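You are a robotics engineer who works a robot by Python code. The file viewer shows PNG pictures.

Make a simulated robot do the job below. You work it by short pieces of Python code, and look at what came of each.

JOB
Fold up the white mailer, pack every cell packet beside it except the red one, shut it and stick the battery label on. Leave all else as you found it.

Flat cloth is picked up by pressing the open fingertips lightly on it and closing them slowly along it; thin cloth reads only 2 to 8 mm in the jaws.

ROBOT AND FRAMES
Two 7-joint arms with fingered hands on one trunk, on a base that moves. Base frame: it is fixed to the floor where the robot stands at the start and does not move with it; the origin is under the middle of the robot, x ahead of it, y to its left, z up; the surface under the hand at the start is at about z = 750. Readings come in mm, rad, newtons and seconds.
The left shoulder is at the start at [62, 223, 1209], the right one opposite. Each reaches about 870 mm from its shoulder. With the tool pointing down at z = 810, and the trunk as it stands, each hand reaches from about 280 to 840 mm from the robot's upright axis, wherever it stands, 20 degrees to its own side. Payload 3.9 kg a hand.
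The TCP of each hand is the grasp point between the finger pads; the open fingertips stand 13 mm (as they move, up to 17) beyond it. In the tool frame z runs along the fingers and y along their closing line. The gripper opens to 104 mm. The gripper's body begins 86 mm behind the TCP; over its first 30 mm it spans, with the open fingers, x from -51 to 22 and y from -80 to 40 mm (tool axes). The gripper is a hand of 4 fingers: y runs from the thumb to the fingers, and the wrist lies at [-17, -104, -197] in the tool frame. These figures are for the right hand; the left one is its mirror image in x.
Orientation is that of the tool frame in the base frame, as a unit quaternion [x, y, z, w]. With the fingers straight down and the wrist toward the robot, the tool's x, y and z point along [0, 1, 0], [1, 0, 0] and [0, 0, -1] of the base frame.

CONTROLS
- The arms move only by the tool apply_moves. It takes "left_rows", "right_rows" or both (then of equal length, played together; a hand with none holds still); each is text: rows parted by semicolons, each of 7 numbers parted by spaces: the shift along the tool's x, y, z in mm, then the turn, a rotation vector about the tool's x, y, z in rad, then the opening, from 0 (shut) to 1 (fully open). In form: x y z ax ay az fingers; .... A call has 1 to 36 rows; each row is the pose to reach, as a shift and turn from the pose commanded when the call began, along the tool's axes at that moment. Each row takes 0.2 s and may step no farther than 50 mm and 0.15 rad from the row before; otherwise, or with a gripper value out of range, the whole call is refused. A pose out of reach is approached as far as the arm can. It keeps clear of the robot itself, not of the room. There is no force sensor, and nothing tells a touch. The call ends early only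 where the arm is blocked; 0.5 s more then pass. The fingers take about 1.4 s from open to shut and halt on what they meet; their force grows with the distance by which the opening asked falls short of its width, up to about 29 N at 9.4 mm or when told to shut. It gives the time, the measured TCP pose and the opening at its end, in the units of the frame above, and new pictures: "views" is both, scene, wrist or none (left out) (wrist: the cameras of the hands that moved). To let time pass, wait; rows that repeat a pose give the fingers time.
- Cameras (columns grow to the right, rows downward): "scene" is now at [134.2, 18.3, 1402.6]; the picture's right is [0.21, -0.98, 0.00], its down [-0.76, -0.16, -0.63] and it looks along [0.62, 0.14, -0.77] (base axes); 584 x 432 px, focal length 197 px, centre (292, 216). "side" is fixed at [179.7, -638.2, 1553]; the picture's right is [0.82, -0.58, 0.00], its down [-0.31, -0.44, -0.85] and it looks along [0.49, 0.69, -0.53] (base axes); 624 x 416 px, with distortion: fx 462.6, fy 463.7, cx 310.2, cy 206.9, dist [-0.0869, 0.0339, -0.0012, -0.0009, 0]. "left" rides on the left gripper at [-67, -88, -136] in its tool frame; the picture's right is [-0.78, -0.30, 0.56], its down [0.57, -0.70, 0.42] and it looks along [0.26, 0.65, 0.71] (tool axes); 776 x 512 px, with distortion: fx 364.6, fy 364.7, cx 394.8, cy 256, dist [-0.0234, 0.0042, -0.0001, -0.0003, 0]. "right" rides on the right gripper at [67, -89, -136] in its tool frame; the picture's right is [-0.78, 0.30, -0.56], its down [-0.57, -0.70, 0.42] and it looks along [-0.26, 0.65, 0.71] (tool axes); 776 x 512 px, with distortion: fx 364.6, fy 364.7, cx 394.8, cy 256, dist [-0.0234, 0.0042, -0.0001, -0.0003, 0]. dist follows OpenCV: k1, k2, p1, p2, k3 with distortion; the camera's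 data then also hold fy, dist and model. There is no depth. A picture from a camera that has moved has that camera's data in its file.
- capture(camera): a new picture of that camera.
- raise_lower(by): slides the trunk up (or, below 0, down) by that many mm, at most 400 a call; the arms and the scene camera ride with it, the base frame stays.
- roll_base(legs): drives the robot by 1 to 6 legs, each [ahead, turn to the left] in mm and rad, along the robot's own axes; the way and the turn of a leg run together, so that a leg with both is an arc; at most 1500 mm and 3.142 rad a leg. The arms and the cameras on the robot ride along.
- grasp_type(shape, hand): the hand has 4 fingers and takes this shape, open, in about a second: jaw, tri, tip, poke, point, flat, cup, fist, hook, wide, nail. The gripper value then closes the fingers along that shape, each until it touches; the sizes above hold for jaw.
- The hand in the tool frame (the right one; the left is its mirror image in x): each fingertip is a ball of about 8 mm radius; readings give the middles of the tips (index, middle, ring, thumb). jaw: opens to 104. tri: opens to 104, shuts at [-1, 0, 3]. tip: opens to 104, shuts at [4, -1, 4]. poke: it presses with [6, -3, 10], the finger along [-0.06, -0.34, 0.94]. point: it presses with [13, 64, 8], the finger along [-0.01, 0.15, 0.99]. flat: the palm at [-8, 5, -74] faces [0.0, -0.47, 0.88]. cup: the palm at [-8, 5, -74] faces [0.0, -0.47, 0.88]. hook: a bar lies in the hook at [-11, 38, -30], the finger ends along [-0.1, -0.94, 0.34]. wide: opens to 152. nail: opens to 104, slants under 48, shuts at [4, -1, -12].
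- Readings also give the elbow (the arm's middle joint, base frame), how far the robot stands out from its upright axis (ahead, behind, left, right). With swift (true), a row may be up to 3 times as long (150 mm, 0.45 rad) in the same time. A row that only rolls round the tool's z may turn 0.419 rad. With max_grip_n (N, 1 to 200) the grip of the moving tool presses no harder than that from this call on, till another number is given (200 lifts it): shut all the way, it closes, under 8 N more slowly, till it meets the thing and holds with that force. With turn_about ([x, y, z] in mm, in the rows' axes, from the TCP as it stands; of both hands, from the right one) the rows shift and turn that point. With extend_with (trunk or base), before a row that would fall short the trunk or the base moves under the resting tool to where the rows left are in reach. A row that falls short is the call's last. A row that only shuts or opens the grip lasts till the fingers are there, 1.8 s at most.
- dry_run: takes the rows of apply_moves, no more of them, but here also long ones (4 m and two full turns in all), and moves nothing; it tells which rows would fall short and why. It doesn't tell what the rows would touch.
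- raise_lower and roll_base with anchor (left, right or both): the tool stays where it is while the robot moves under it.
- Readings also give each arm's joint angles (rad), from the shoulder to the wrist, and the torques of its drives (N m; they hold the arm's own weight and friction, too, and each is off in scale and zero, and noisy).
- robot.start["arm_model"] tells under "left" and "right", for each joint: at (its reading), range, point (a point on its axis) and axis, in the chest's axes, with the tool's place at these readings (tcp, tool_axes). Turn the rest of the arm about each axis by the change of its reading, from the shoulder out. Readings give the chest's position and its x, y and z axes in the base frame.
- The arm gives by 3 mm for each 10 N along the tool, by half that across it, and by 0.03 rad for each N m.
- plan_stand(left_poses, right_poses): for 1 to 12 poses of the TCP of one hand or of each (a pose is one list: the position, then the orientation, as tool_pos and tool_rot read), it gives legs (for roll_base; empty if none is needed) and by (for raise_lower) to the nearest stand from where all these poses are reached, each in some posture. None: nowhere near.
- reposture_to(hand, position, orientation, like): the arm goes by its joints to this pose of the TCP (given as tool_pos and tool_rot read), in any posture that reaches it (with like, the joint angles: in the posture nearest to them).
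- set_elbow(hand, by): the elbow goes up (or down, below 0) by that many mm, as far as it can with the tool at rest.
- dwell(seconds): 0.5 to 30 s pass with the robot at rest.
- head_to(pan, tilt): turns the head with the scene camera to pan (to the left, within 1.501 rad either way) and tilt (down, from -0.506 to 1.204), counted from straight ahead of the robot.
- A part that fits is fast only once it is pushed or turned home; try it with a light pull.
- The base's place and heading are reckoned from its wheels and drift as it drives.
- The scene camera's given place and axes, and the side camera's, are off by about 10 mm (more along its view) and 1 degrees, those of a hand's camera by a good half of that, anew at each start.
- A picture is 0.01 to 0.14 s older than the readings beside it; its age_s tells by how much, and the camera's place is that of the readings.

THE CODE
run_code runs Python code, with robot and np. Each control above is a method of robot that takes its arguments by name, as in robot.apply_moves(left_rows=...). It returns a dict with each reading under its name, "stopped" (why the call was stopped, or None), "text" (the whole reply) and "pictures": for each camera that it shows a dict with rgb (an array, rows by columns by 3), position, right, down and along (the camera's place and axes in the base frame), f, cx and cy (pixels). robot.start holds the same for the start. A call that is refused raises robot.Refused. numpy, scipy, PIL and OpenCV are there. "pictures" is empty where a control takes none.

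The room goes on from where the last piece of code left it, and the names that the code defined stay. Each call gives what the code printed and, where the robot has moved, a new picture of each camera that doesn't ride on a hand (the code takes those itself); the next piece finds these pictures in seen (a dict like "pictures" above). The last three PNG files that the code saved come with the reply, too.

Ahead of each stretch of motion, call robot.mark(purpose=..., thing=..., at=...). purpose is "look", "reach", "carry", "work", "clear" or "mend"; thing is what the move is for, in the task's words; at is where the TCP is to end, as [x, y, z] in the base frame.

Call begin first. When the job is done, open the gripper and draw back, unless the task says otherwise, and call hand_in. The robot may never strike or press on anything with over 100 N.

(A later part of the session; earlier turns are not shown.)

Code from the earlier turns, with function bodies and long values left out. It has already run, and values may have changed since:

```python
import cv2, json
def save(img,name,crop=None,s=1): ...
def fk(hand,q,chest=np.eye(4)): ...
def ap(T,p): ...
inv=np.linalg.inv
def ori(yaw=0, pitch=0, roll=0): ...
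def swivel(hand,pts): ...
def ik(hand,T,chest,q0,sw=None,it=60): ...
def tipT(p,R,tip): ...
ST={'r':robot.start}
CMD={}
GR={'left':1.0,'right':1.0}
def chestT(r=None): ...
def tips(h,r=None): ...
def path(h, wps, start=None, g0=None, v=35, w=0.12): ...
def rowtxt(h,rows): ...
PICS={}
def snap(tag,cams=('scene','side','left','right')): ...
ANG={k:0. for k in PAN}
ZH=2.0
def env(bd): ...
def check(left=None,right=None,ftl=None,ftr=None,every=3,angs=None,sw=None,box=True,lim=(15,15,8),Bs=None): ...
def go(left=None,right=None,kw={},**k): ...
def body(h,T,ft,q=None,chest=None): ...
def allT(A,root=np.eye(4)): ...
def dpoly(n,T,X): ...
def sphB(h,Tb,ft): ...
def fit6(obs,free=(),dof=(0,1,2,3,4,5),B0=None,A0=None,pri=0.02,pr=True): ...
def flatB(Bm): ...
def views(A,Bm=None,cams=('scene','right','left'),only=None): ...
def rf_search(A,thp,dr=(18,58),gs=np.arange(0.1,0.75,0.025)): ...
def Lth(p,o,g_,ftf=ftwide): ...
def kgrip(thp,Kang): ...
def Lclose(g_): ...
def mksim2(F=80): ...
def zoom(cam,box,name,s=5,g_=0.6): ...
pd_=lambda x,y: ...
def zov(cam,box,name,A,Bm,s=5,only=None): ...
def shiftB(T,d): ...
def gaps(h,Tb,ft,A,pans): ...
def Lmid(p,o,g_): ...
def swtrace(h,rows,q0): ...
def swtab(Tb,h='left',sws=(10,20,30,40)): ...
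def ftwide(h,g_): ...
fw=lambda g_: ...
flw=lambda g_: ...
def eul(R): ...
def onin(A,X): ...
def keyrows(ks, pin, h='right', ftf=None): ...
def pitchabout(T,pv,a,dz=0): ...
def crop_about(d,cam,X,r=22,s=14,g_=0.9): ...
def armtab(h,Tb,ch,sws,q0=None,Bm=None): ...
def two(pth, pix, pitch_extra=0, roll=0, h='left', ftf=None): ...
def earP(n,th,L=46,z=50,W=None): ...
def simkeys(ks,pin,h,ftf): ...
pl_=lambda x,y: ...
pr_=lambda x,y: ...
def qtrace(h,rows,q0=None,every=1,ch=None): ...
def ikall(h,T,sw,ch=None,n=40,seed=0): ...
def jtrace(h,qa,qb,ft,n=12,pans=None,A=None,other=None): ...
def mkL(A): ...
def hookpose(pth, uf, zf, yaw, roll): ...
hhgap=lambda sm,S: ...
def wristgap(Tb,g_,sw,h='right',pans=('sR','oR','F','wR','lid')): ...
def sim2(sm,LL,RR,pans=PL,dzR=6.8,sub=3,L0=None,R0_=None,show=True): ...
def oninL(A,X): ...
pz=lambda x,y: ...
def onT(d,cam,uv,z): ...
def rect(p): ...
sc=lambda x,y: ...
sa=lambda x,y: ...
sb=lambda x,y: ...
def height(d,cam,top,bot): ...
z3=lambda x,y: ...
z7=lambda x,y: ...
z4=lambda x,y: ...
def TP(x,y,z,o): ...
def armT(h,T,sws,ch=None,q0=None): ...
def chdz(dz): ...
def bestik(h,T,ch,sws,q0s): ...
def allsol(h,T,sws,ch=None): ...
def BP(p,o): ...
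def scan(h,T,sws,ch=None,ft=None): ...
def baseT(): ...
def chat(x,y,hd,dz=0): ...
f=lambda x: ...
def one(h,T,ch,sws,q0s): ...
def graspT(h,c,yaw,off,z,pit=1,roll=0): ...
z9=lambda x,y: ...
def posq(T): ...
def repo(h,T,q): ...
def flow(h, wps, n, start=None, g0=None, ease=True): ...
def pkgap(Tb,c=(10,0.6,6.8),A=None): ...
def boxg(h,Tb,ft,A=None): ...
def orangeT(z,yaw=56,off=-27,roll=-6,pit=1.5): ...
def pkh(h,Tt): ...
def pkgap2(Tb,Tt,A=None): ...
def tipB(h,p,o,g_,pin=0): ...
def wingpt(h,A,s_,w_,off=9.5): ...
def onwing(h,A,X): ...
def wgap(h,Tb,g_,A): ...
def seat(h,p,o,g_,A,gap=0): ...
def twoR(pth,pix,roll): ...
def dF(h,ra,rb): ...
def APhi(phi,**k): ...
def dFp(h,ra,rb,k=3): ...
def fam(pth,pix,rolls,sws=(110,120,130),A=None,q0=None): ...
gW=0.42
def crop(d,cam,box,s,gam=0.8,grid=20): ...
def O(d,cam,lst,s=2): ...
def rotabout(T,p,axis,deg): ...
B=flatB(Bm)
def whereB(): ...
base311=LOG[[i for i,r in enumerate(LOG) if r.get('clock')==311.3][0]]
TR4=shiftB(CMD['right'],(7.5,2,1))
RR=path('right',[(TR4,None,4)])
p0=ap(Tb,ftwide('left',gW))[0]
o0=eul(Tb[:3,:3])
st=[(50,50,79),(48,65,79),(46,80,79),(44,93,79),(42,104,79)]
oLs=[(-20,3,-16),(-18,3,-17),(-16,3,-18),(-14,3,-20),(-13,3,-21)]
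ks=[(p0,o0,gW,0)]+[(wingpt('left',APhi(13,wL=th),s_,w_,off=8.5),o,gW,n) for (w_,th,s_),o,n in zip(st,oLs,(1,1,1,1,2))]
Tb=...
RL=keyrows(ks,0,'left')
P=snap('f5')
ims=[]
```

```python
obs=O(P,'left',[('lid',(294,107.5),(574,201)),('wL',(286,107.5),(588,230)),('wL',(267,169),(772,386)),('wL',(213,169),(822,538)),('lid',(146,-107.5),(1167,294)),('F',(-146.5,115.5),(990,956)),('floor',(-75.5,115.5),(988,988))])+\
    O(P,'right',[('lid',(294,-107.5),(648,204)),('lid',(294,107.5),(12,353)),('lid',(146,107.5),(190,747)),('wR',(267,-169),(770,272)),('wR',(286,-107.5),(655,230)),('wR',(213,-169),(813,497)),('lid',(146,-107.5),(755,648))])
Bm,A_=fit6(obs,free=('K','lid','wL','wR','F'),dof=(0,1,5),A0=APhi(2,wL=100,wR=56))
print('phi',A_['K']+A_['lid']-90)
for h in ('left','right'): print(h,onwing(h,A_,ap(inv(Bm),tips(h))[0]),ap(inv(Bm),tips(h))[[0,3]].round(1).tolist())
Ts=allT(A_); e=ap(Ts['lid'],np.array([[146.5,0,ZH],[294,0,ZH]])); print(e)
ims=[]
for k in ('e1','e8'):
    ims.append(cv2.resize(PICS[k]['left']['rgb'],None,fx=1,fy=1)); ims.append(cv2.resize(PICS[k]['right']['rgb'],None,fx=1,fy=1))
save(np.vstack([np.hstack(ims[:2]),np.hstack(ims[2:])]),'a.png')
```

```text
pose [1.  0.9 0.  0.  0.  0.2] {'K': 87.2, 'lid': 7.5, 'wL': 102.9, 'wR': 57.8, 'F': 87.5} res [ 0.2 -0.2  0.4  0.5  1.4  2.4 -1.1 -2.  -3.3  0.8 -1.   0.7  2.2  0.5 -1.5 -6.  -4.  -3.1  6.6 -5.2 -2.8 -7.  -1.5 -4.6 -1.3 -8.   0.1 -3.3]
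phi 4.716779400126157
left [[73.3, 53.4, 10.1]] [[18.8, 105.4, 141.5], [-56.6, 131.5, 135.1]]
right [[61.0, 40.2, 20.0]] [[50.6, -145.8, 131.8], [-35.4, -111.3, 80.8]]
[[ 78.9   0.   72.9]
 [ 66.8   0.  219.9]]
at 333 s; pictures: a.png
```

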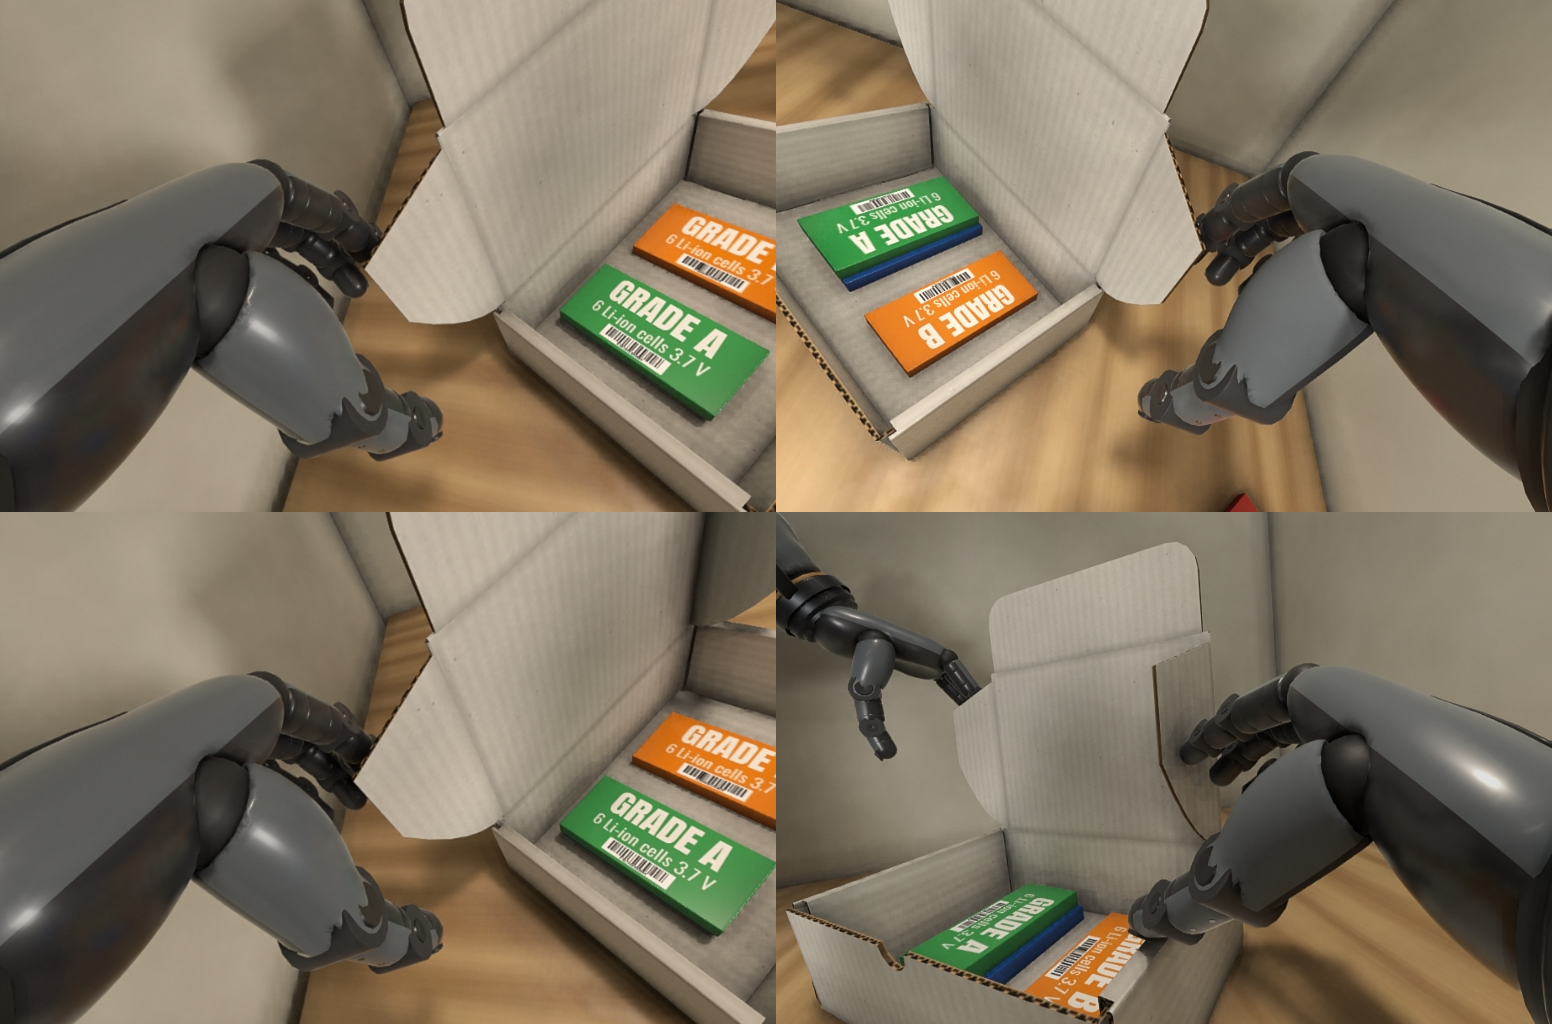

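```python
B=flatB(Bm); ANG.update({k:float(A_[k]) for k in ('K','lid','wL','wR','F')}); whereB()
ch=chestT(); qR=np.array(ST['r']['right_joint angles']); qL=np.array(ST['r']['left_joint angles'])
def lidpt(A,s_,u_,off=9.5,n='lid'): return ap(allT(A)[n],np.array([146.5+s_,u_,ZH-off]))
def lidrot(phi0,phi1): return allT(APhi(phi1))['lid']@inv(allT(APhi(phi0))['lid'])
PANS=('lid','tuck','wR','wL','sR','oR','iR','sL','oL','iL','F','K')
def worst(h,Tb,ft,A,skip=()):
    S=sphB(h,Tb,ft); Ts=allT(A); best=(99,None,None)
    for n in PANS:
        d=dpoly(n,Ts[n],S[:,:3])[0]-S[:,3]-1.25
        for k in skip: d[k]=99
        if d.min()<best[0]: best=(round(float(d.min()),1),n,int(d.argmin()))
    return best
def grip(si,st_,wt,ui,roll,phi=2,th=97):
    A=APhi(phi,wR=th); pth=wingpt('right',A,st_,wt); pix=lidpt(A,si,ui); o,g_=twoR(pth,pix,roll)
    return tipT(pth,ori(*o),ftwide('right',g_)[3]),g_,o
for si,st_ in ((110,110),(115,95),(105,115)):
  for ui in (-93,):
    for roll in (30,45,60):
        Tb,g_,o=grip(si,st_,33,ui,roll); out=[]; q=qR.copy()
        for phi in (47,32,17,2):
            T=lidrot(2,phi)@Tb; q,e=ik('right',B@T,ch,q,118); en=env(body('right',B@T,ftwide('right',g_),q,ch))
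            out.append('%d: e%.0f card %d j567 %.1f %.2f %.1f'%(phi,e,en[0],*q[4:]))
        print(si,st_,np.round(o),round(g_,2),worst('right',Tb,ftwide('right',g_),APhi(2,wR=97),skip=(9,39)),np.round(eul((lidrot(2,47)@Tb)[:3,:3])),' | '.join(out))
```

```text
box T [687.4 194.4] rot 63.0
110 110 [14. -2. 30.] 0.2 (2.7, 'wR', 38) [31. 42. 12.] 47: e0 card 103 j567 0.5 0.99 0.6 | 32: e0 card 143 j567 0.4 0.76 0.9 | 17: e0 card 190 j567 0.1 0.67 1.4 | 2: e0 card 239 j567 -0.1 0.75 1.9
110 110 [12. -6. 45.] 0.2 (2.9, 'lid', 19) [41. 43. 23.] 47: e0 card 130 j567 0.3 1.25 0.9 | 32: e0 card 168 j567 0.2 1.08 1.3 | 17: e0 card 204 j567 0.1 1.03 1.6 | 2: e0 card 214 j567 -0.0 1.10 2.0
110 110 [  7. -13.  60.] 0.2 (1.2, 'lid', 19) [53. 46. 35.] 47: e0 card 108 j567 0.5 1.64 1.2 | 32: e0 card 144 j567 0.3 1.48 1.5 | 17: e0 card 161 j567 0.2 1.44 1.7 | 2: e0 card 159 j567 0.5 1.55 2.0
115 95 [28. 24. 30.] 0.22 (2.2, 'lid', 8) [40. 63.  4.] 47: e0 card 78 j567 0.6 1.58 0.5 | 32: e0 card 119 j567 0.5 1.25 0.7 | 17: e0 card 154 j567 0.4 1.01 1.0 | 2: e0 card 190 j567 0.3 0.89 1.3
115 95 [36. 27. 45.] 0.22 (3.0, 'lid', 8) [54. 62. 12.] 47: e37 card 61 j567 1.4 1.99 0.7 | 32: e0 card 116 j567 0.5 1.59 1.0 | 17: e0 card 150 j567 0.4 1.39 1.2 | 2: e0 card 168 j567 0.3 1.31 1.5
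115 95 [50. 35. 60.] 0.22 (3.8, 'lid', 8) [70. 64. 20.] 47: e391 card -34 j567 2.9 2.01 1.2 | 32: e413 card -23 j567 2.9 2.01 1.3 | 17: e421 card -32 j567 2.7 1.92 1.4 | 2: e1098 card 304 j567 1.5 1.23 3.0
105 115 [  7. -16.  30.] 0.21 (2.3, 'wR', 38) [26. 31. 16.] 47: e0 card 118 j567 0.4 0.77 0.8 | 32: e0 card 163 j567 0.2 0.62 1.2 | 17: e0 card 218 j567 -0.1 0.66 1.8 | 2: e0 card 251 j567 -0.4 0.85 2.2
105 115 [ -1. -24.  45.] 0.21 (-0.1, 'wR', 19) [35. 31. 30.] 47: e0 card 147 j567 0.2 1.09 1.2 | 32: e0 card 186 j567 0.1 1.00 1.5 | 17: e0 card 216 j567 -0.1 1.03 1.9 | 2: e0 card 214 j567 -0.1 1.18 2.2
105 115 [-17. -40.  60.] 0.21 (-2.9, 'lid', 19) [47. 36. 46.] 47: e0 card 120 j567 0.4 1.56 1.4 | 32: e0 card 149 j567 0.2 1.46 1.7 | 17: e0 card 159 j567 0.2 1.49 2.0 | 2: e132 card 162 j567 1.0 1.71 2.2
at 333 s; pictures: none, as the robot has not moved
```

```python
for si,st_,roll in ((85,88,30),(85,88,38),(88,84,32),(90,84,26)):
    Tb,g_,o=grip(si,st_,33,-94,roll); out=[]; q=qR.copy()
    for phi in (42,28,15,2):
        T=lidrot(2,phi)@Tb; q,e=ik('right',B@T,ch,q,118); en=env(body('right',B@T,ftwide('right',g_),q,ch))
        out.append('%d: e%.0f card %d j567 %.1f %.2f %.1f %s'%(phi,e,en[0],*q[4:],worst('right',T,ftwide('right',g_),APhi(phi,wR=97),skip=(7,8,9,37,38,39))))
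    print(si,st_,np.round(o),round(g_,2),np.round(eul((lidrot(2,42)@Tb)[:3,:3])),'\n   '+'\n   '.join(out))
    r=robot.dry_run(right_rows=rowtxt('right',[(B@Tb,g_)])); print('   ',[l for l in r['text'].split('\n') if 'fingertips' not in l])
for o in ((-13,3,-21),(-20,3,-26)):
  q=qL.copy()
  for phi in (2,20,42):
    A=APhi(phi,wL=97); T=tipB('left',wingpt('left',A,85,38),o,gW); q,e=ik('left',T,ch,q); 
    print(o,phi,round(e),q.round(2),'sw %.0f'%swivel('left',fk('left',q,ch)[1]),worst('left',inv(B)@T,ftwide('left',gW),A,skip=(9,)))
  r=robot.dry_run(left_rows=rowtxt('left',[(T,gW)])); print('   ',[l for l in r['text'].split('\n') if 'fingertips' not in l])
print([l for l in ST['r']['text'].split('\n') if 'allow' in l])
```

```text
85 88 [11. -7. 30.] 0.2 [28. 35. 16.] 
   42: e0 card 119 j567 0.5 0.84 0.8 (3.6, 'lid', 19)
   28: e0 card 156 j567 0.3 0.68 1.1 (3.6, 'lid', 19)
   15: e0 card 195 j567 0.1 0.65 1.5 (3.6, 'lid', 19)
   2: e0 card 233 j567 -0.2 0.75 2.0 (3.6, 'lid', 19)
    ['every row is in reach']
85 88 [ 9. -9. 38.] 0.2 [32. 35. 23.] 
   42: e0 card 134 j567 0.4 1.00 1.0 (2.6, 'lid', 19)
   28: e0 card 170 j567 0.2 0.87 1.3 (2.6, 'lid', 19)
   15: e0 card 202 j567 0.1 0.85 1.6 (2.6, 'lid', 19)
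   2: e0 card 218 j567 -0.1 0.94 2.0 (2.6, 'lid', 19)
    ['every row is in reach']
88 84 [16.  3. 32.] 0.2 [32. 43. 15.] 
   42: e0 card 113 j567 0.5 1.05 0.7 (4.8, 'lid', 19)
   28: e0 card 147 j567 0.4 0.84 1.0 (4.8, 'lid', 19)
   15: e0 card 181 j567 0.2 0.75 1.3 (4.8, 'lid', 19)
   2: e0 card 215 j567 0.0 0.77 1.7 (4.8, 'lid', 19)
    ['every row is in reach']
90 84 [17.  7. 26.] 0.2 [29. 45. 10.] 
   42: e0 card 99 j567 0.6 1.01 0.5 (5.6, 'wR', 19)
   28: e0 card 131 j567 0.5 0.77 0.8 (5.6, 'wR', 19)
   15: e0 card 165 j567 0.3 0.63 1.1 (5.6, 'wR', 19)
   2: e0 card 206 j567 0.1 0.63 1.6 (5.6, 'wR', 19)
    ['every row is in reach']
(-13, 3, -21) 2 0 [-0.2  0.2 -1.1  1.9 -0.7 -1.2  1.5] sw -2 (1.0, 'wL', 8)
(-13, 3, -21) 20 0 [-0.2  0.2 -1.1  1.9 -0.7 -1.1  1.6] sw -5 (0.8, 'wL', 8)
(-13, 3, -21) 42 0 [-0.2  0.2 -1.2  1.8 -0.8 -1.1  1.7] sw -8 (0.7, 'wL', 8)
    ['every row is in reach']
(-20, 3, -26) 2 0 [-0.2  0.3 -1.1  2.  -0.5 -1.   1.5] sw 5 (1.1, 'wL', 8)
(-20, 3, -26) 20 0 [-0.2  0.3 -1.1  1.9 -0.6 -1.   1.5] sw 0 (0.9, 'wL', 8)
(-20, 3, -26) 42 0 [-0.2  0.3 -1.1  1.8 -0.7 -0.9  1.6] sw -4 (0.8, 'wL', 8)
    ['every row is in reach']
["left joints allow a turn about the tool's z of: [4.712, -0.524]"]
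at 337 s; pictures: scene, side
```

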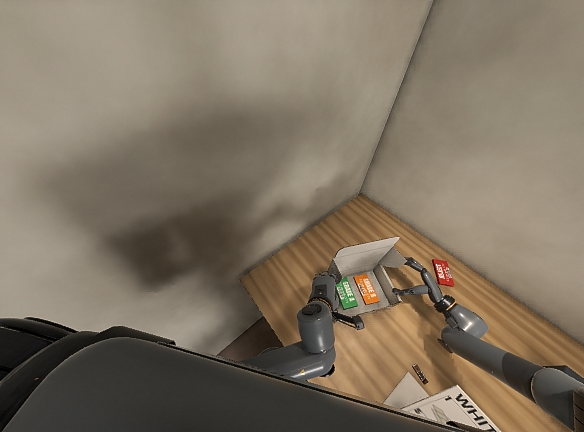

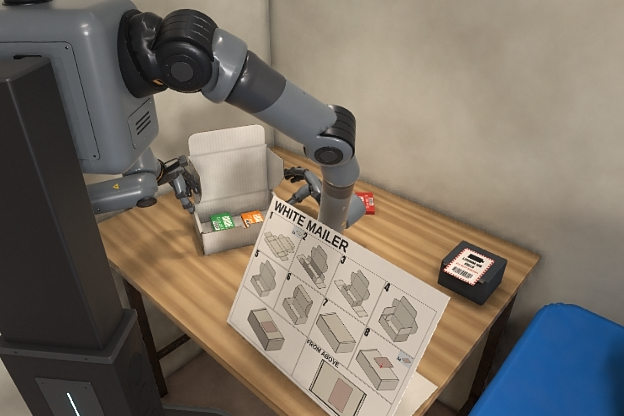

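```python
TG,gG,oG=grip(88,84,33,-94,30,phi=1); print(np.round(oG),gG,ap(TG,ftwide('right',gG)).round(1))
TbR=inv(B)@CMD['right']; pR0=ap(TbR,ftwide('right',GR['right']))[0]; oR0=eul(TbR[:3,:3]); print(pR0,oR0)
pix=ap(TG,ftwide('right',gG))[0]
ksR=[(pR0,oR0,GR['right'],0),(pR0+[0,0,1],oR0,GR['right'],1),(pR0+[0,-2,14],oR0,GR['right'],2),(pR0+[6,-8,32],(10,42,44),0.50,1),((76,-164,158),(9,26,37),0.36,3),(pix+[3,-50,0],(13,9,32),0.24,3),(pix+[4,-36,0],oG,gG,2)]
RR=keyrows(ksR,0,'right')
for T,g_ in RR:
    Tb=inv(B)@T; print(ap(Tb,ftwide('right',g_))[[0,3]].round(0).tolist(),[worst('right',Tb,ftwide('right',g_),APhi(p,wR=56)) for p in (-3,4)])
Tb=inv(B)@CMD['left']; p0=ap(Tb,ftwide('left',gW))[0]; o0=eul(Tb[:3,:3])
oLc=(-20,3,-25)
ksL=[(p0,o0,gW,0),(wingpt('left',APhi(2,wL=80),78,50),(-15,3,-22),gW,1),(wingpt('left',APhi(0,wL=60),82,46),(-18,3,-24),gW,1),(wingpt('left',APhi(0,wL=46),85,44,off=12),oLc,gW,2)]
RL=keyrows(ksL,0,'left'); print([k[0].round(0) for k in ksL])
check(RL,RR,ftl=flw,ftr=fw,box=False,every=3,lim=(50,55,15))
```

```text
[15.  2. 30.] 0.196584953345389 [[  86.9  -94.   161.1]
 [  91.6 -110.2  151.4]
 [  96.5 -129.2  144.6]
 [  43.6 -112.9  156.3]]
[  51.  -144.8  120.5] (np.float64(14.3), np.float64(47.7), np.float64(47.5))
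[[51.0, -145.0, 122.0], [-28.0, -116.0, 63.0]] [(-8.2, 'oR', 39), (-8.2, 'oR', 39)]
[[51.0, -146.0, 128.0], [-28.0, -117.0, 70.0]] [(-9.2, 'oR', 39), (-9.2, 'oR', 39)]
[[51.0, -147.0, 135.0], [-28.0, -118.0, 76.0]] [(-7.4, 'oR', 39), (-7.4, 'oR', 39)]
[[57.0, -153.0, 153.0], [-18.0, -131.0, 101.0]] [(13.8, 'wR', 9), (19.2, 'wR', 9)]
[[63.0, -157.0, 154.0], [-10.0, -143.0, 111.0]] [(20.3, 'wR', 9), (25.9, 'wR', 9)]
[[70.0, -160.0, 156.0], [-0.0, -154.0, 120.0]] [(26.9, 'wR', 9), (21.3, 'wR', 39)]
[[76.0, -164.0, 158.0], [10.0, -164.0, 128.0]] [(23.8, 'wR', 39), (17.0, 'wR', 39)]
[[81.0, -157.0, 159.0], [19.0, -164.0, 136.0]] [(16.1, 'wR', 39), (12.5, 'wR', 39)]
[[85.0, -151.0, 160.0], [29.0, -162.0, 144.0]] [(10.8, 'wR', 39), (11.4, 'wR', 39)]
[[90.0, -144.0, 161.0], [39.0, -160.0, 150.0]] [(9.3, 'wR', 39), (14.3, 'wR', 39)]
[[90.0, -137.0, 161.0], [43.0, -154.0, 154.0]] [(6.9, 'wR', 39), (12.4, 'wR', 39)]
[[91.0, -130.0, 161.0], [48.0, -149.0, 156.0]] [(4.6, 'wR', 39), (10.3, 'wR', 39)]
[array([ 19., 105., 140.]), array([ 29., 126., 149.]), array([ 44., 139., 155.]), array([ 56., 147., 158.])]
 2 hh(268, iT, tT) | l e0 sw8 j6 -1.0 j7 1.5 env(261, 137, 134.2)  | r e0 sw116 j6 1.1 j7 1.1 env(66, 247, 67.8) 
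 5 hh(291, iT, iT) | l e0 sw10 j6 -1.0 j7 1.4 env(272, 129, 135.3)  | r e0 sw117 j6 0.9 j7 1.2 env(131, 214, 111.0) 
 8 hh(283, iT, iT) | l e0 sw10 j6 -1.0 j7 1.4 env(272, 129, 135.3)  | r e0 sw118 j6 0.8 j7 1.5 env(193, 175, 132.6) 
11 hh(263, iT, iT) | l e0 sw10 j6 -1.0 j7 1.4 env(272, 129, 135.3)  | r e0 sw120 j6 0.8 j7 1.7 env(224, 166, 136.6)
at 337 s; pictures: none, as the robot has not moved
```

```python
ksR=[(pR0,oR0,GR['right'],0),(pR0+[0,0,2],oR0,GR['right'],1),(pR0+[-5,3,17],oR0,GR['right'],2),(pR0+[3,-5,36],(11,43,44),0.50,1),((76,-164,160),(9,26,37),0.36,3),(pix+[3,-48,0],(13,9,32),0.24,3),(pix+[4,-36,0],oG,gG,2)]
RR=keyrows(ksR,0,'right')
robot.mark(purpose='reach',thing='right corner of the mailer lid and its wing',at=[float(x) for x in RR[-1][0][:3,3]])
go(RL,RR,ftl=flw,ftr=fw,box=False,every=0,lim=(50,55,15))
print(ST['r']['right_fingertips'])
P=snap('g1'); views(APhi(0,wL=48,wR=56),B)
```

```text
DRY 12 ['every row is in reach']
left wide w 63.7 tcp [ 22.6 170.6 154.9] err [ 0.6  1.1 -0.5] 0.006 sw 9 clr 299 133 q [-0.218, 0.436, -1.019, 2.072, -0.51, -0.972, 1.44]
   tips [[55.6, 148.1, 157.3], [62.9, 165.8, 148.6], [70.8, 185.7, 141.3], [-16.4, 182.4, 150.8]]
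right wide w 28.7 tcp [  70.7 -143.   157.8] err [-0.4  1.5 -1.7] 0.006 sw 119 clr 225 419 q [0.974, 1.157, -1.826, 1.134, 0.016, 0.819, 1.712]
   tips [[89.4, -128.7, 159.6], [94.5, -145.0, 149.4], [100.0, -164.5, 143.3], [47.4, -147.1, 154.2]]
[[8.6, 21.6, 3.9], [-11.2, 22.2, 4.3], [-31.8, 22.7, -0.5], [0.0, -23.8, 3.1]]
at 341 s; pictures: scene, side, a.png, b.png, c.png
```

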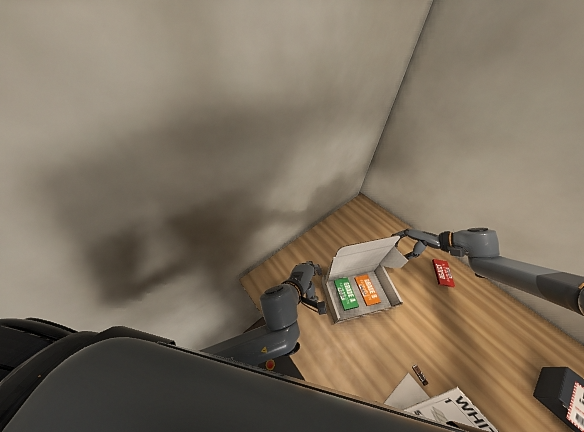

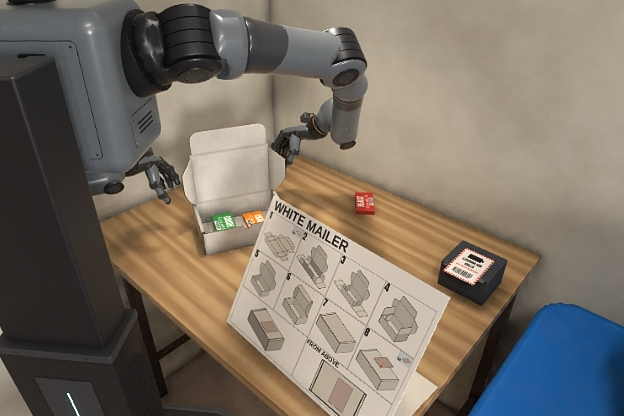

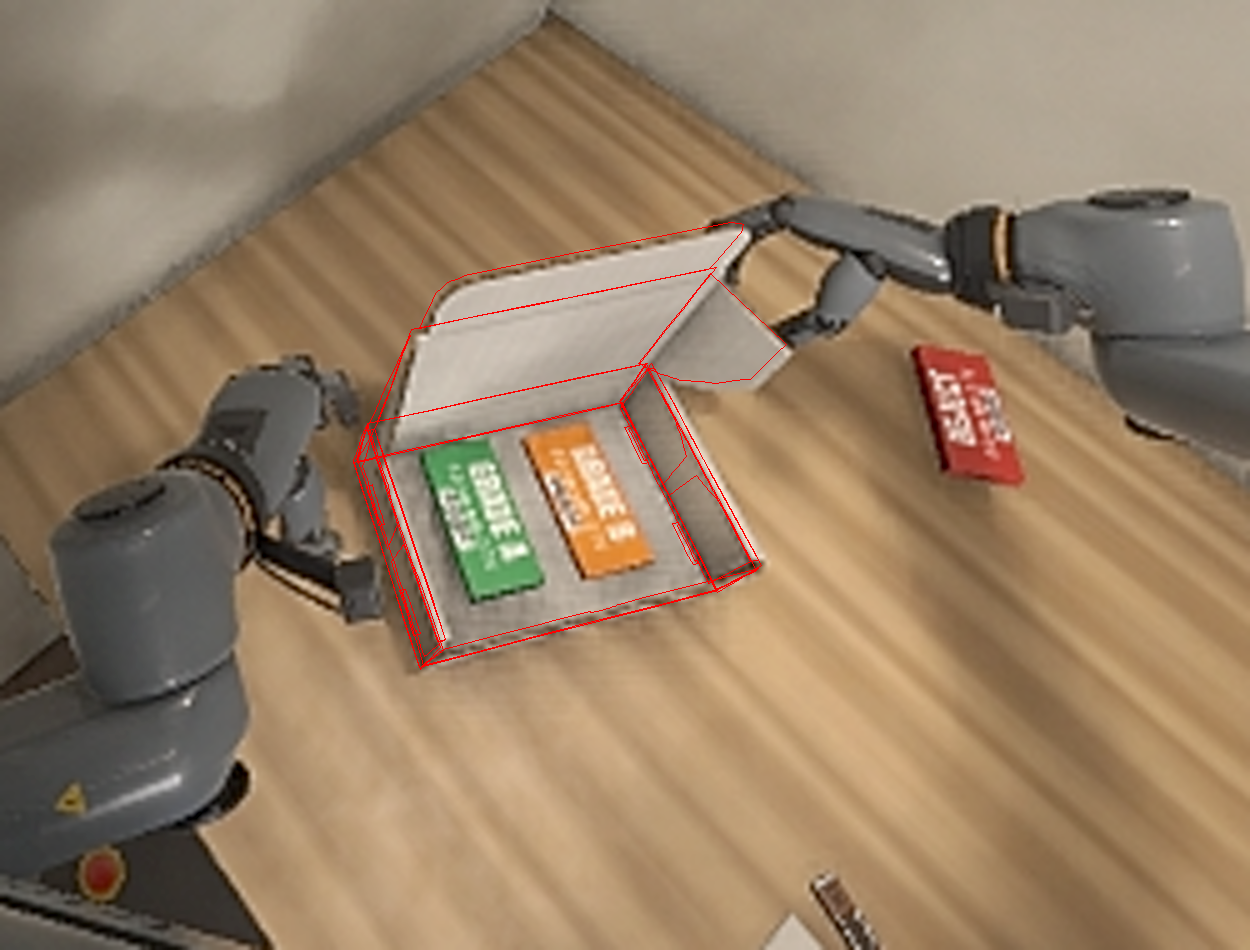

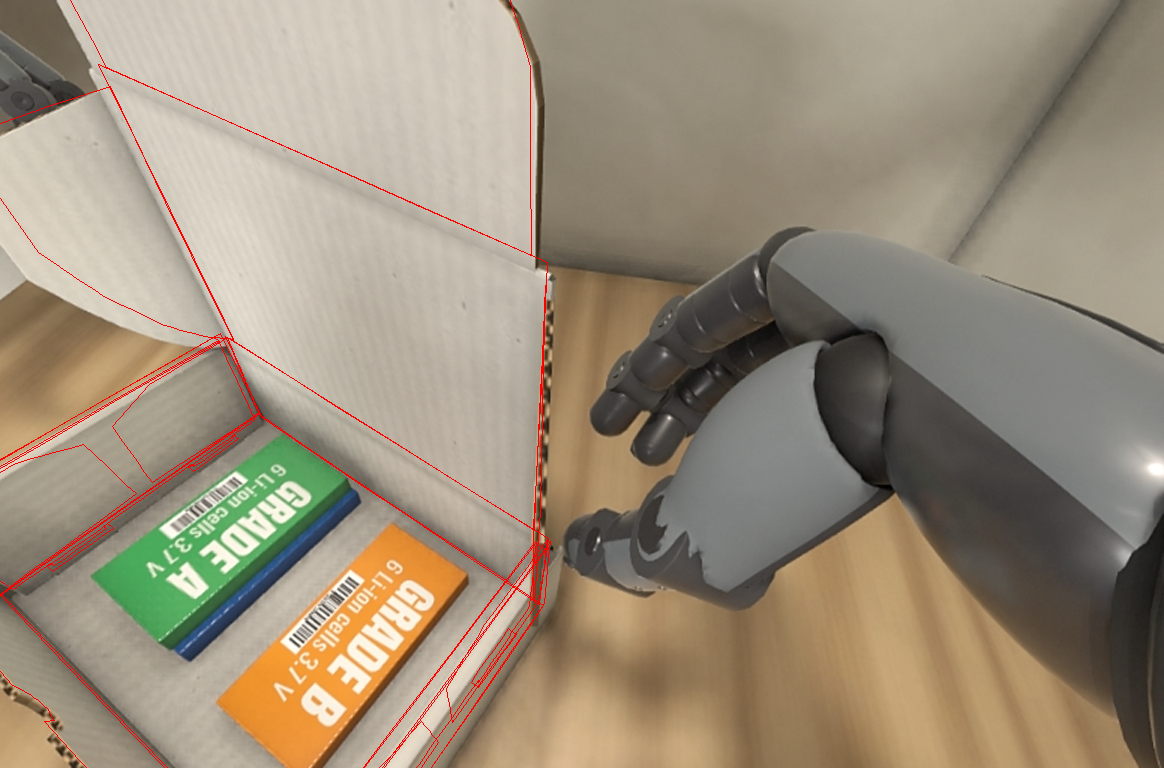

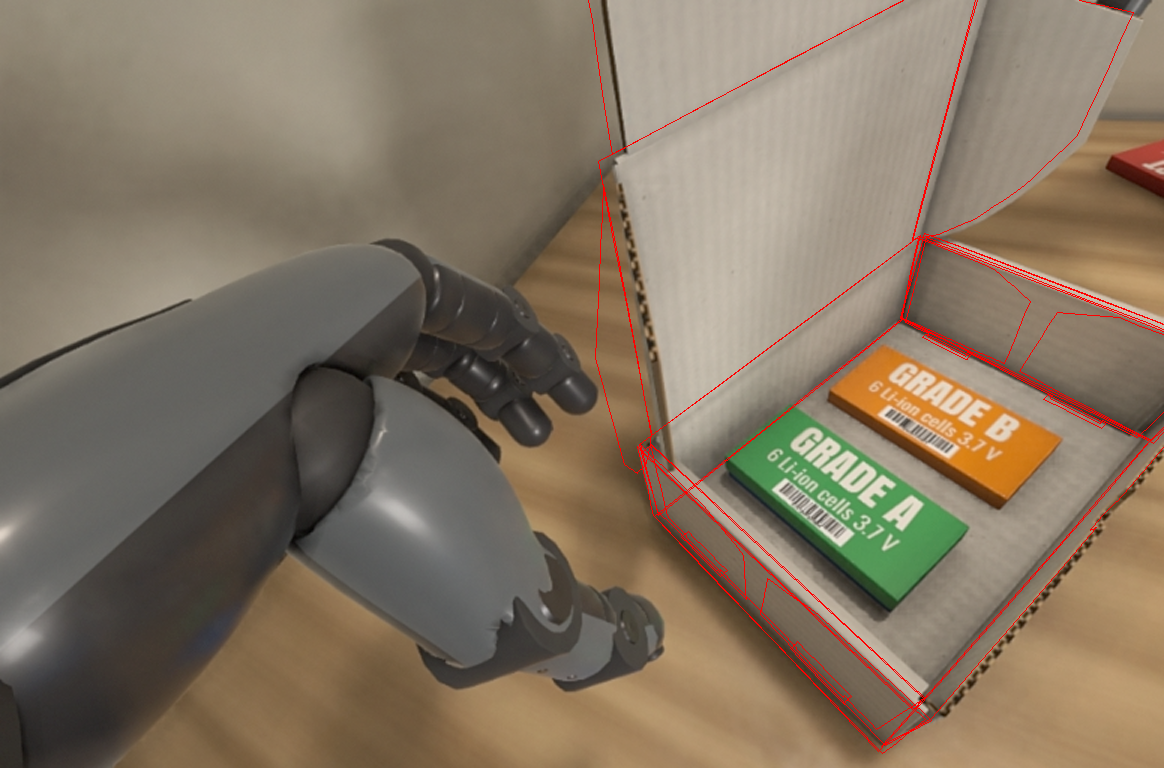

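```python
save(cv2.resize(P['left']['rgb'],None,fx=2,fy=2,interpolation=cv2.INTER_CUBIC),'a.png')
save(cv2.resize(P['right']['rgb'],None,fx=2,fy=2,interpolation=cv2.INTER_CUBIC),'b.png')
save(crop(P,'side',(140,110,320,270),6),'c.png')
```

```text
at 341 s; pictures: a.png, b.png, c.png
```

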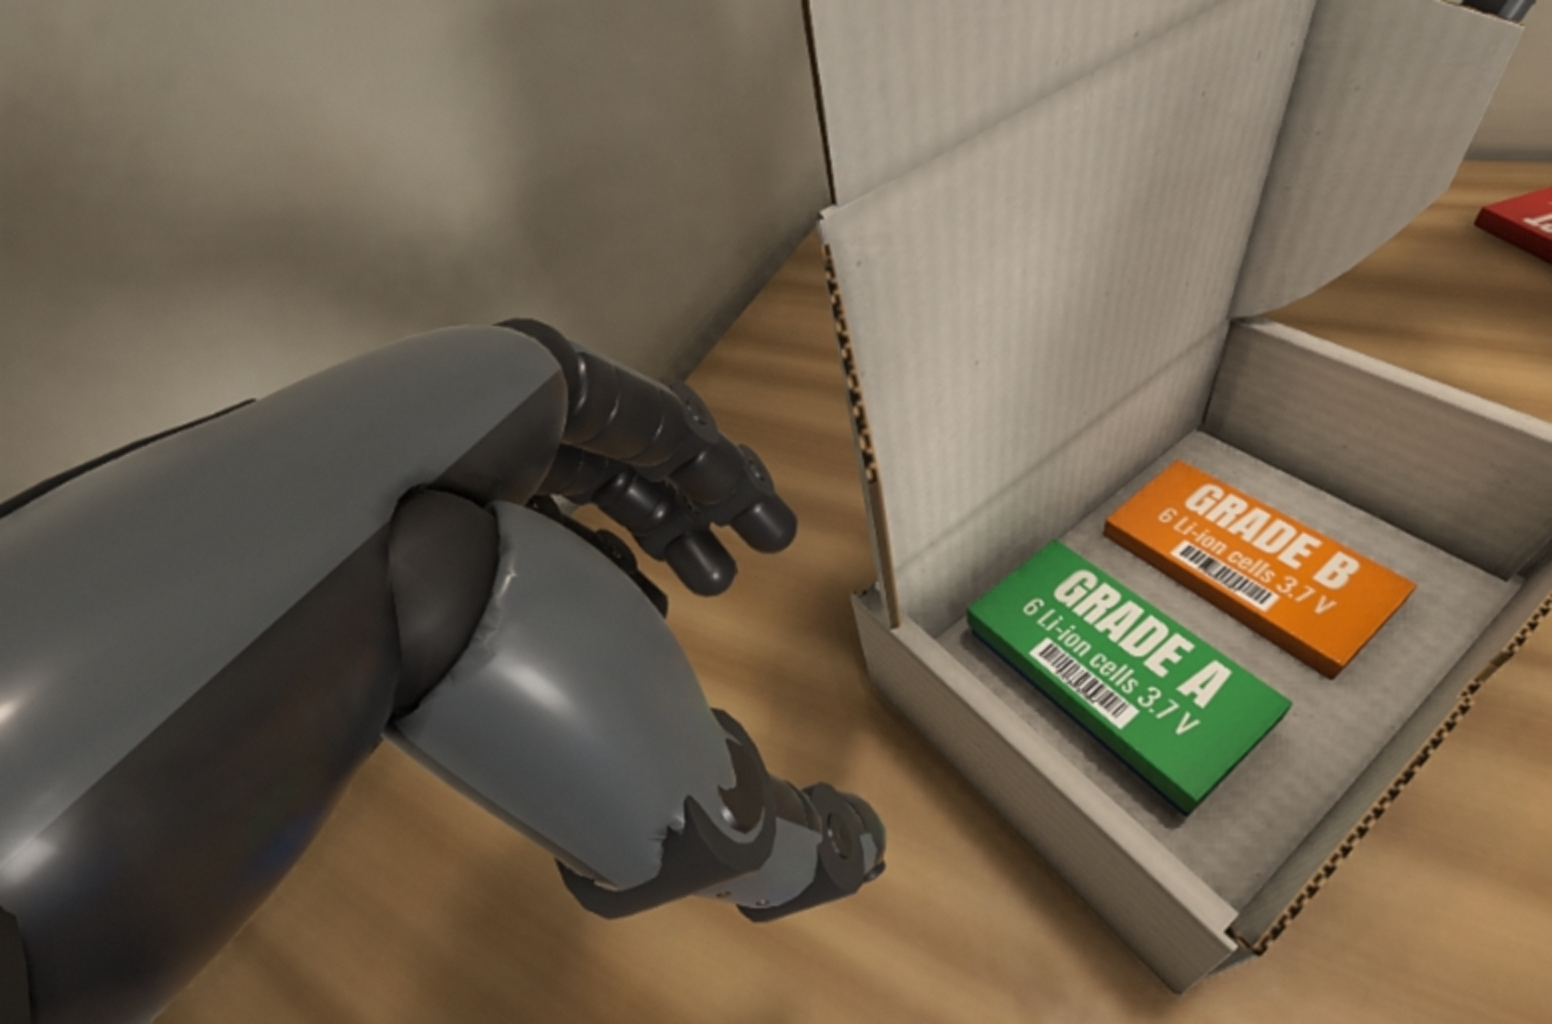

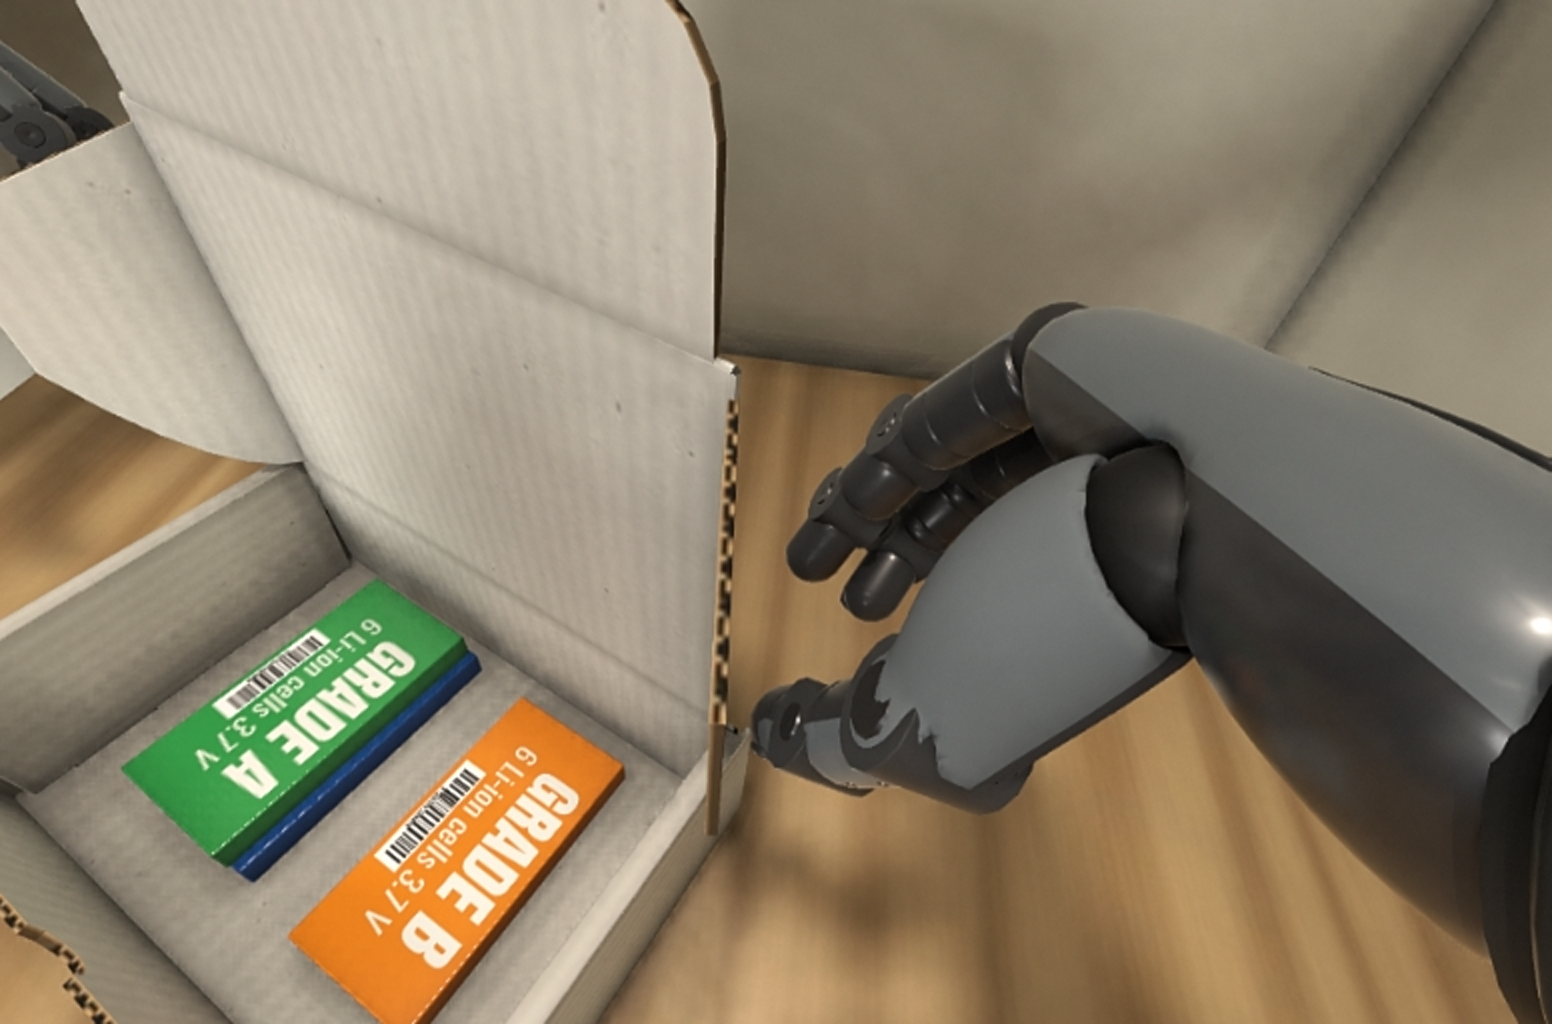

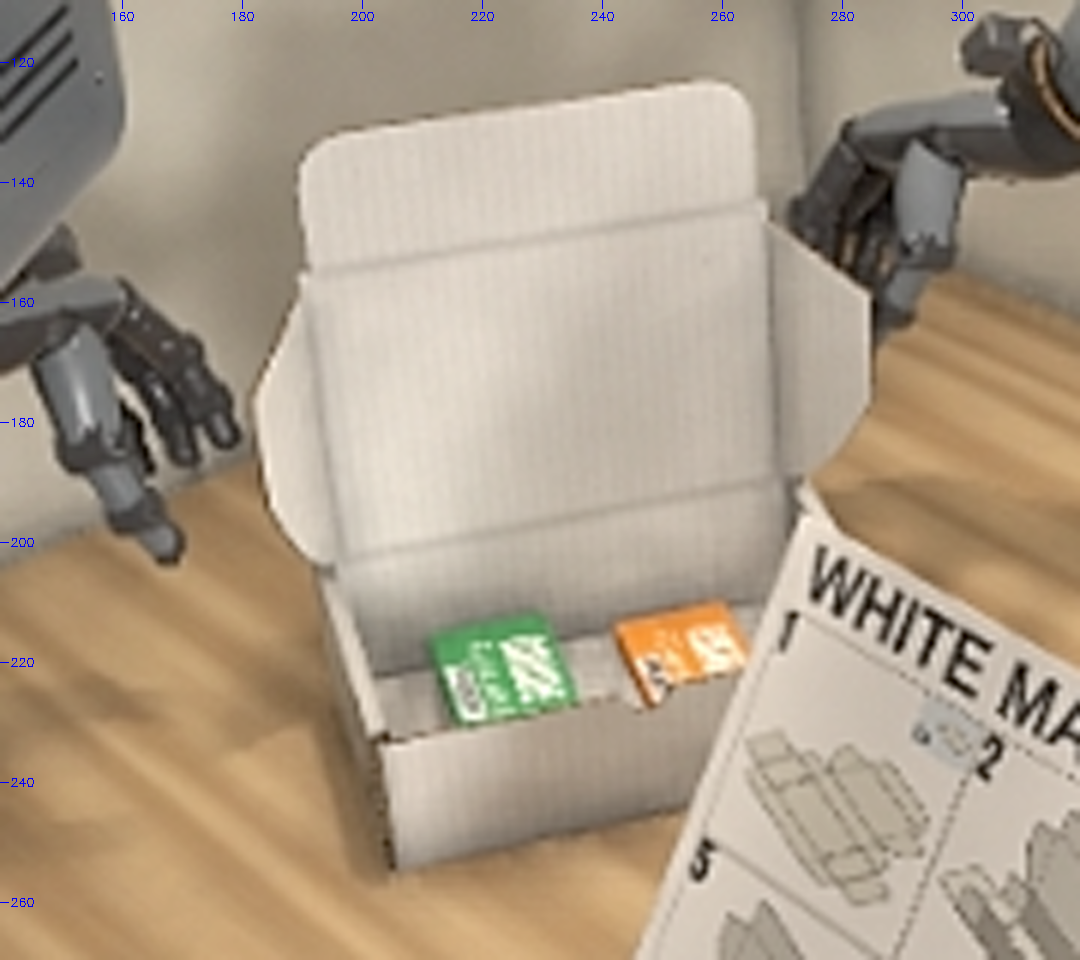

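```python
oLeft=O(P,'left',[('lid',(294,107.5),(824,212)),('wL',(286,107.5),(828,245)),('wL',(267,169),(873,482)),('wL',(213,169),(895,626)),('lid',(146,-107.5),(1232,320)),('F',(-146.5,115.5),(1257,950)),('floor',(-73,119),(1182,993)),('wR',(267,-169),(1522,28)),('wR',(213,-169),(1452,188))])
oRight=O(P,'right',[('lid',(294,-107.5),(734,366)),('lid',(294,107.5),(121,93)),('wL',(286,107.5),(132,122)),('wL',(213,169),(36,372)),('lid',(146,107.5),(305,462)),('wR',(267,-169),(717,724)),('wR',(286,-107.5),(733,398)),('wR',(213,-169),(711,833)),('F',(-146.5,10.5),(16,925)),('F',(-146.5,-10.5),(76,978))])
Bm,A_=fit6(oLeft+oRight,free=('K','lid','wL','wR','F'),dof=(0,1,5),A0=APhi(1,wL=60,wR=56)); print('phi',A_['K']+A_['lid']-90)
for nm,ob in (('left',oLeft),('right',oRight)):
    Bx,Ax=fit6(ob,free=('lid','wL','wR'),dof=(0,1,2,5),B0=Bm,A0=A_)
```

```text
pose [-2.6 -4.5  0.   0.   0.   0.4] {'K': 87.4, 'lid': 3.8, 'wL': 57.4, 'wR': 58.1, 'F': 89.6} res [ 1.   1.5  1.4  0.5  0.8 -1.2 -0.5 -2.9 -3.9 -0.3  0.6 -0.6 -0.3  1.   5.3 -4.5 -0.  -2.7 -0.6  0.9 -2.5  0.3 -0.3  0.4 -0.1 -3.   3.1  0.2 -0.9 -3.2 -0.8  0.7  0.2 -1.9  3.7  0.8 -4.2 -1.3]
phi 1.171291023734213
pose [ 0.  -0.2 -1.1  0.   0.   0.1] {'lid': 3.2, 'wL': 57.4, 'wR': 62.1} res [-0.1  2.9  0.4  1.7 -0.1 -1.5 -0.6 -2.9 -4.4  0.5  1.  -0.4  0.   1.2  3.4 -1.5 -1.   0.3]
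pose [-0.2 -0.5  0.4  0.   0.  -0.1] {'lid': 3.7, 'wL': 61.0, 'wR': 58.2} res [ 0.4  1.3 -1.8 -0.2  0.3 -0.  -0.4 -0.1  3.6  0.2 -0.3 -1.8  0.2  1.1  0.5 -0.6  3.3  1.2 -4.7 -0.7]
at 341 s; pictures: none, as the robot has not moved
```

```python
B=flatB(Bm); ANG.update({k:float(A_[k]) for k in ('K','lid','wL','wR','F')}); whereB()
TG,gG2,oG=grip(88,84,33,-93,30,phi=2,th=99); print(gG2,GR['right']); gG=GR['right']
pthG=wingpt('right',APhi(2,wR=99),84,33); TG=tipT(pthG,ori(*oG),ftwide('right',gG)[3]); print(ap(TG,ftwide('right',gG)).round(1))
def carryR(phi): return B@lidrot(2,phi)@TG
def carryL(phi,th=99): return tipB('left',wingpt('left',APhi(phi,wL=th),85,34),oLc,gW)
# squeeze: both contacts reach each wing angle together
thR0=ap(inv(B)@CMD['right'],ftwide('right',gG))[3]
RR=[];RL=[]
for th,w_ in ((55,41),(68,38),(80,36),(91,34),(99,33)):
    RR.append((B@tipT(np.array([pthG[0]+1.5*(99-th)/44,wingpt('right',APhi(2,wR=th),84,w_)[1],pthG[2]]),ori(*oG),ftwide('right',gG)[3]),gG))
    RL.append((tipB('left',wingpt('left',APhi(2,wL=th),85,w_+1),oLc,gW),gW))
for ph_ in (5,9):
    RR.append((carryR(ph_),gG)); RL.append((carryL(ph_),gW))
for (T,g_),(T2,_) in zip(RR,RL): print(ap(inv(B)@T,ftwide('right',gG))[[0,3]].round(1).tolist(),ap(inv(B)@T2,ftwide('left',gW))[0].round(1))
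robot.mark(purpose='work',thing='both wings and the lid of the mailer',at=[float(x) for x in RR[-1][0][:3,3]])
go(RL,RR,ftl=flw,ftr=fw,box=False,every=0,lim=(50,55,15))
P=snap('g2'); views(APhi(9,wL=98,wR=98),B)
```

```text
box T [690.2 190. ] rot 63.4
0.19711635892173227 0.196584953345389
[[  85.   -93.   161.2]
 [  89.8 -109.2  151.5]
 [  94.7 -128.2  144.7]
 [  41.7 -111.7  155.7]]
[[86.5, -120.1, 161.2], [43.2, -138.8, 155.7]] [ 46.8 139.4 156.9]
[[86.1, -111.8, 161.2], [42.7, -130.5, 155.7]] [ 43.1 130.9 156.7]
[[85.7, -104.4, 161.2], [42.3, -123.1, 155.7]] [ 40.9 123.3 156.7]
[[85.3, -97.7, 161.2], [42.0, -116.4, 155.7]] [ 40.6 116.4 156.6]
[[85.0, -93.0, 161.2], [41.7, -111.7, 155.7]] [ 40.7 111.6 156.7]
[[80.4, -93.0, 161.4], [37.4, -111.7, 153.6]] [ 36.3 111.6 154.5]
[[74.2, -93.0, 161.3], [31.8, -111.7, 150.6]] [ 30.7 111.6 151.4]
DRY 7 ['every row is in reach']
left wide w 64.4 tcp [ -4.9 133.3 149.8] err [-1.9 -1.1  0.9] 0.004 sw 1 clr 252 158 q [-0.19, 0.307, -1.1, 1.96, -0.602, -1.014, 1.487]
   tips [[29.2, 110.4, 152.3], [35.4, 128.3, 143.5], [43.3, 148.2, 136.2], [-43.8, 145.2, 145.7]]
right wide w 30.9 tcp [  55.  -108.1  155.3] err [ 0.2 -0.7 -1.7] 0.004 sw 117 clr 198 433 q [0.853, 1.255, -1.716, 1.354, 0.108, 0.702, 1.484]
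   tips [[74.0, -93.4, 159.5], [79.6, -110.0, 150.1], [85.9, -129.4, 144.7], [31.0, -112.5, 150.5]]
at 343 s; pictures: scene, side, a.png, b.png, c.png
```

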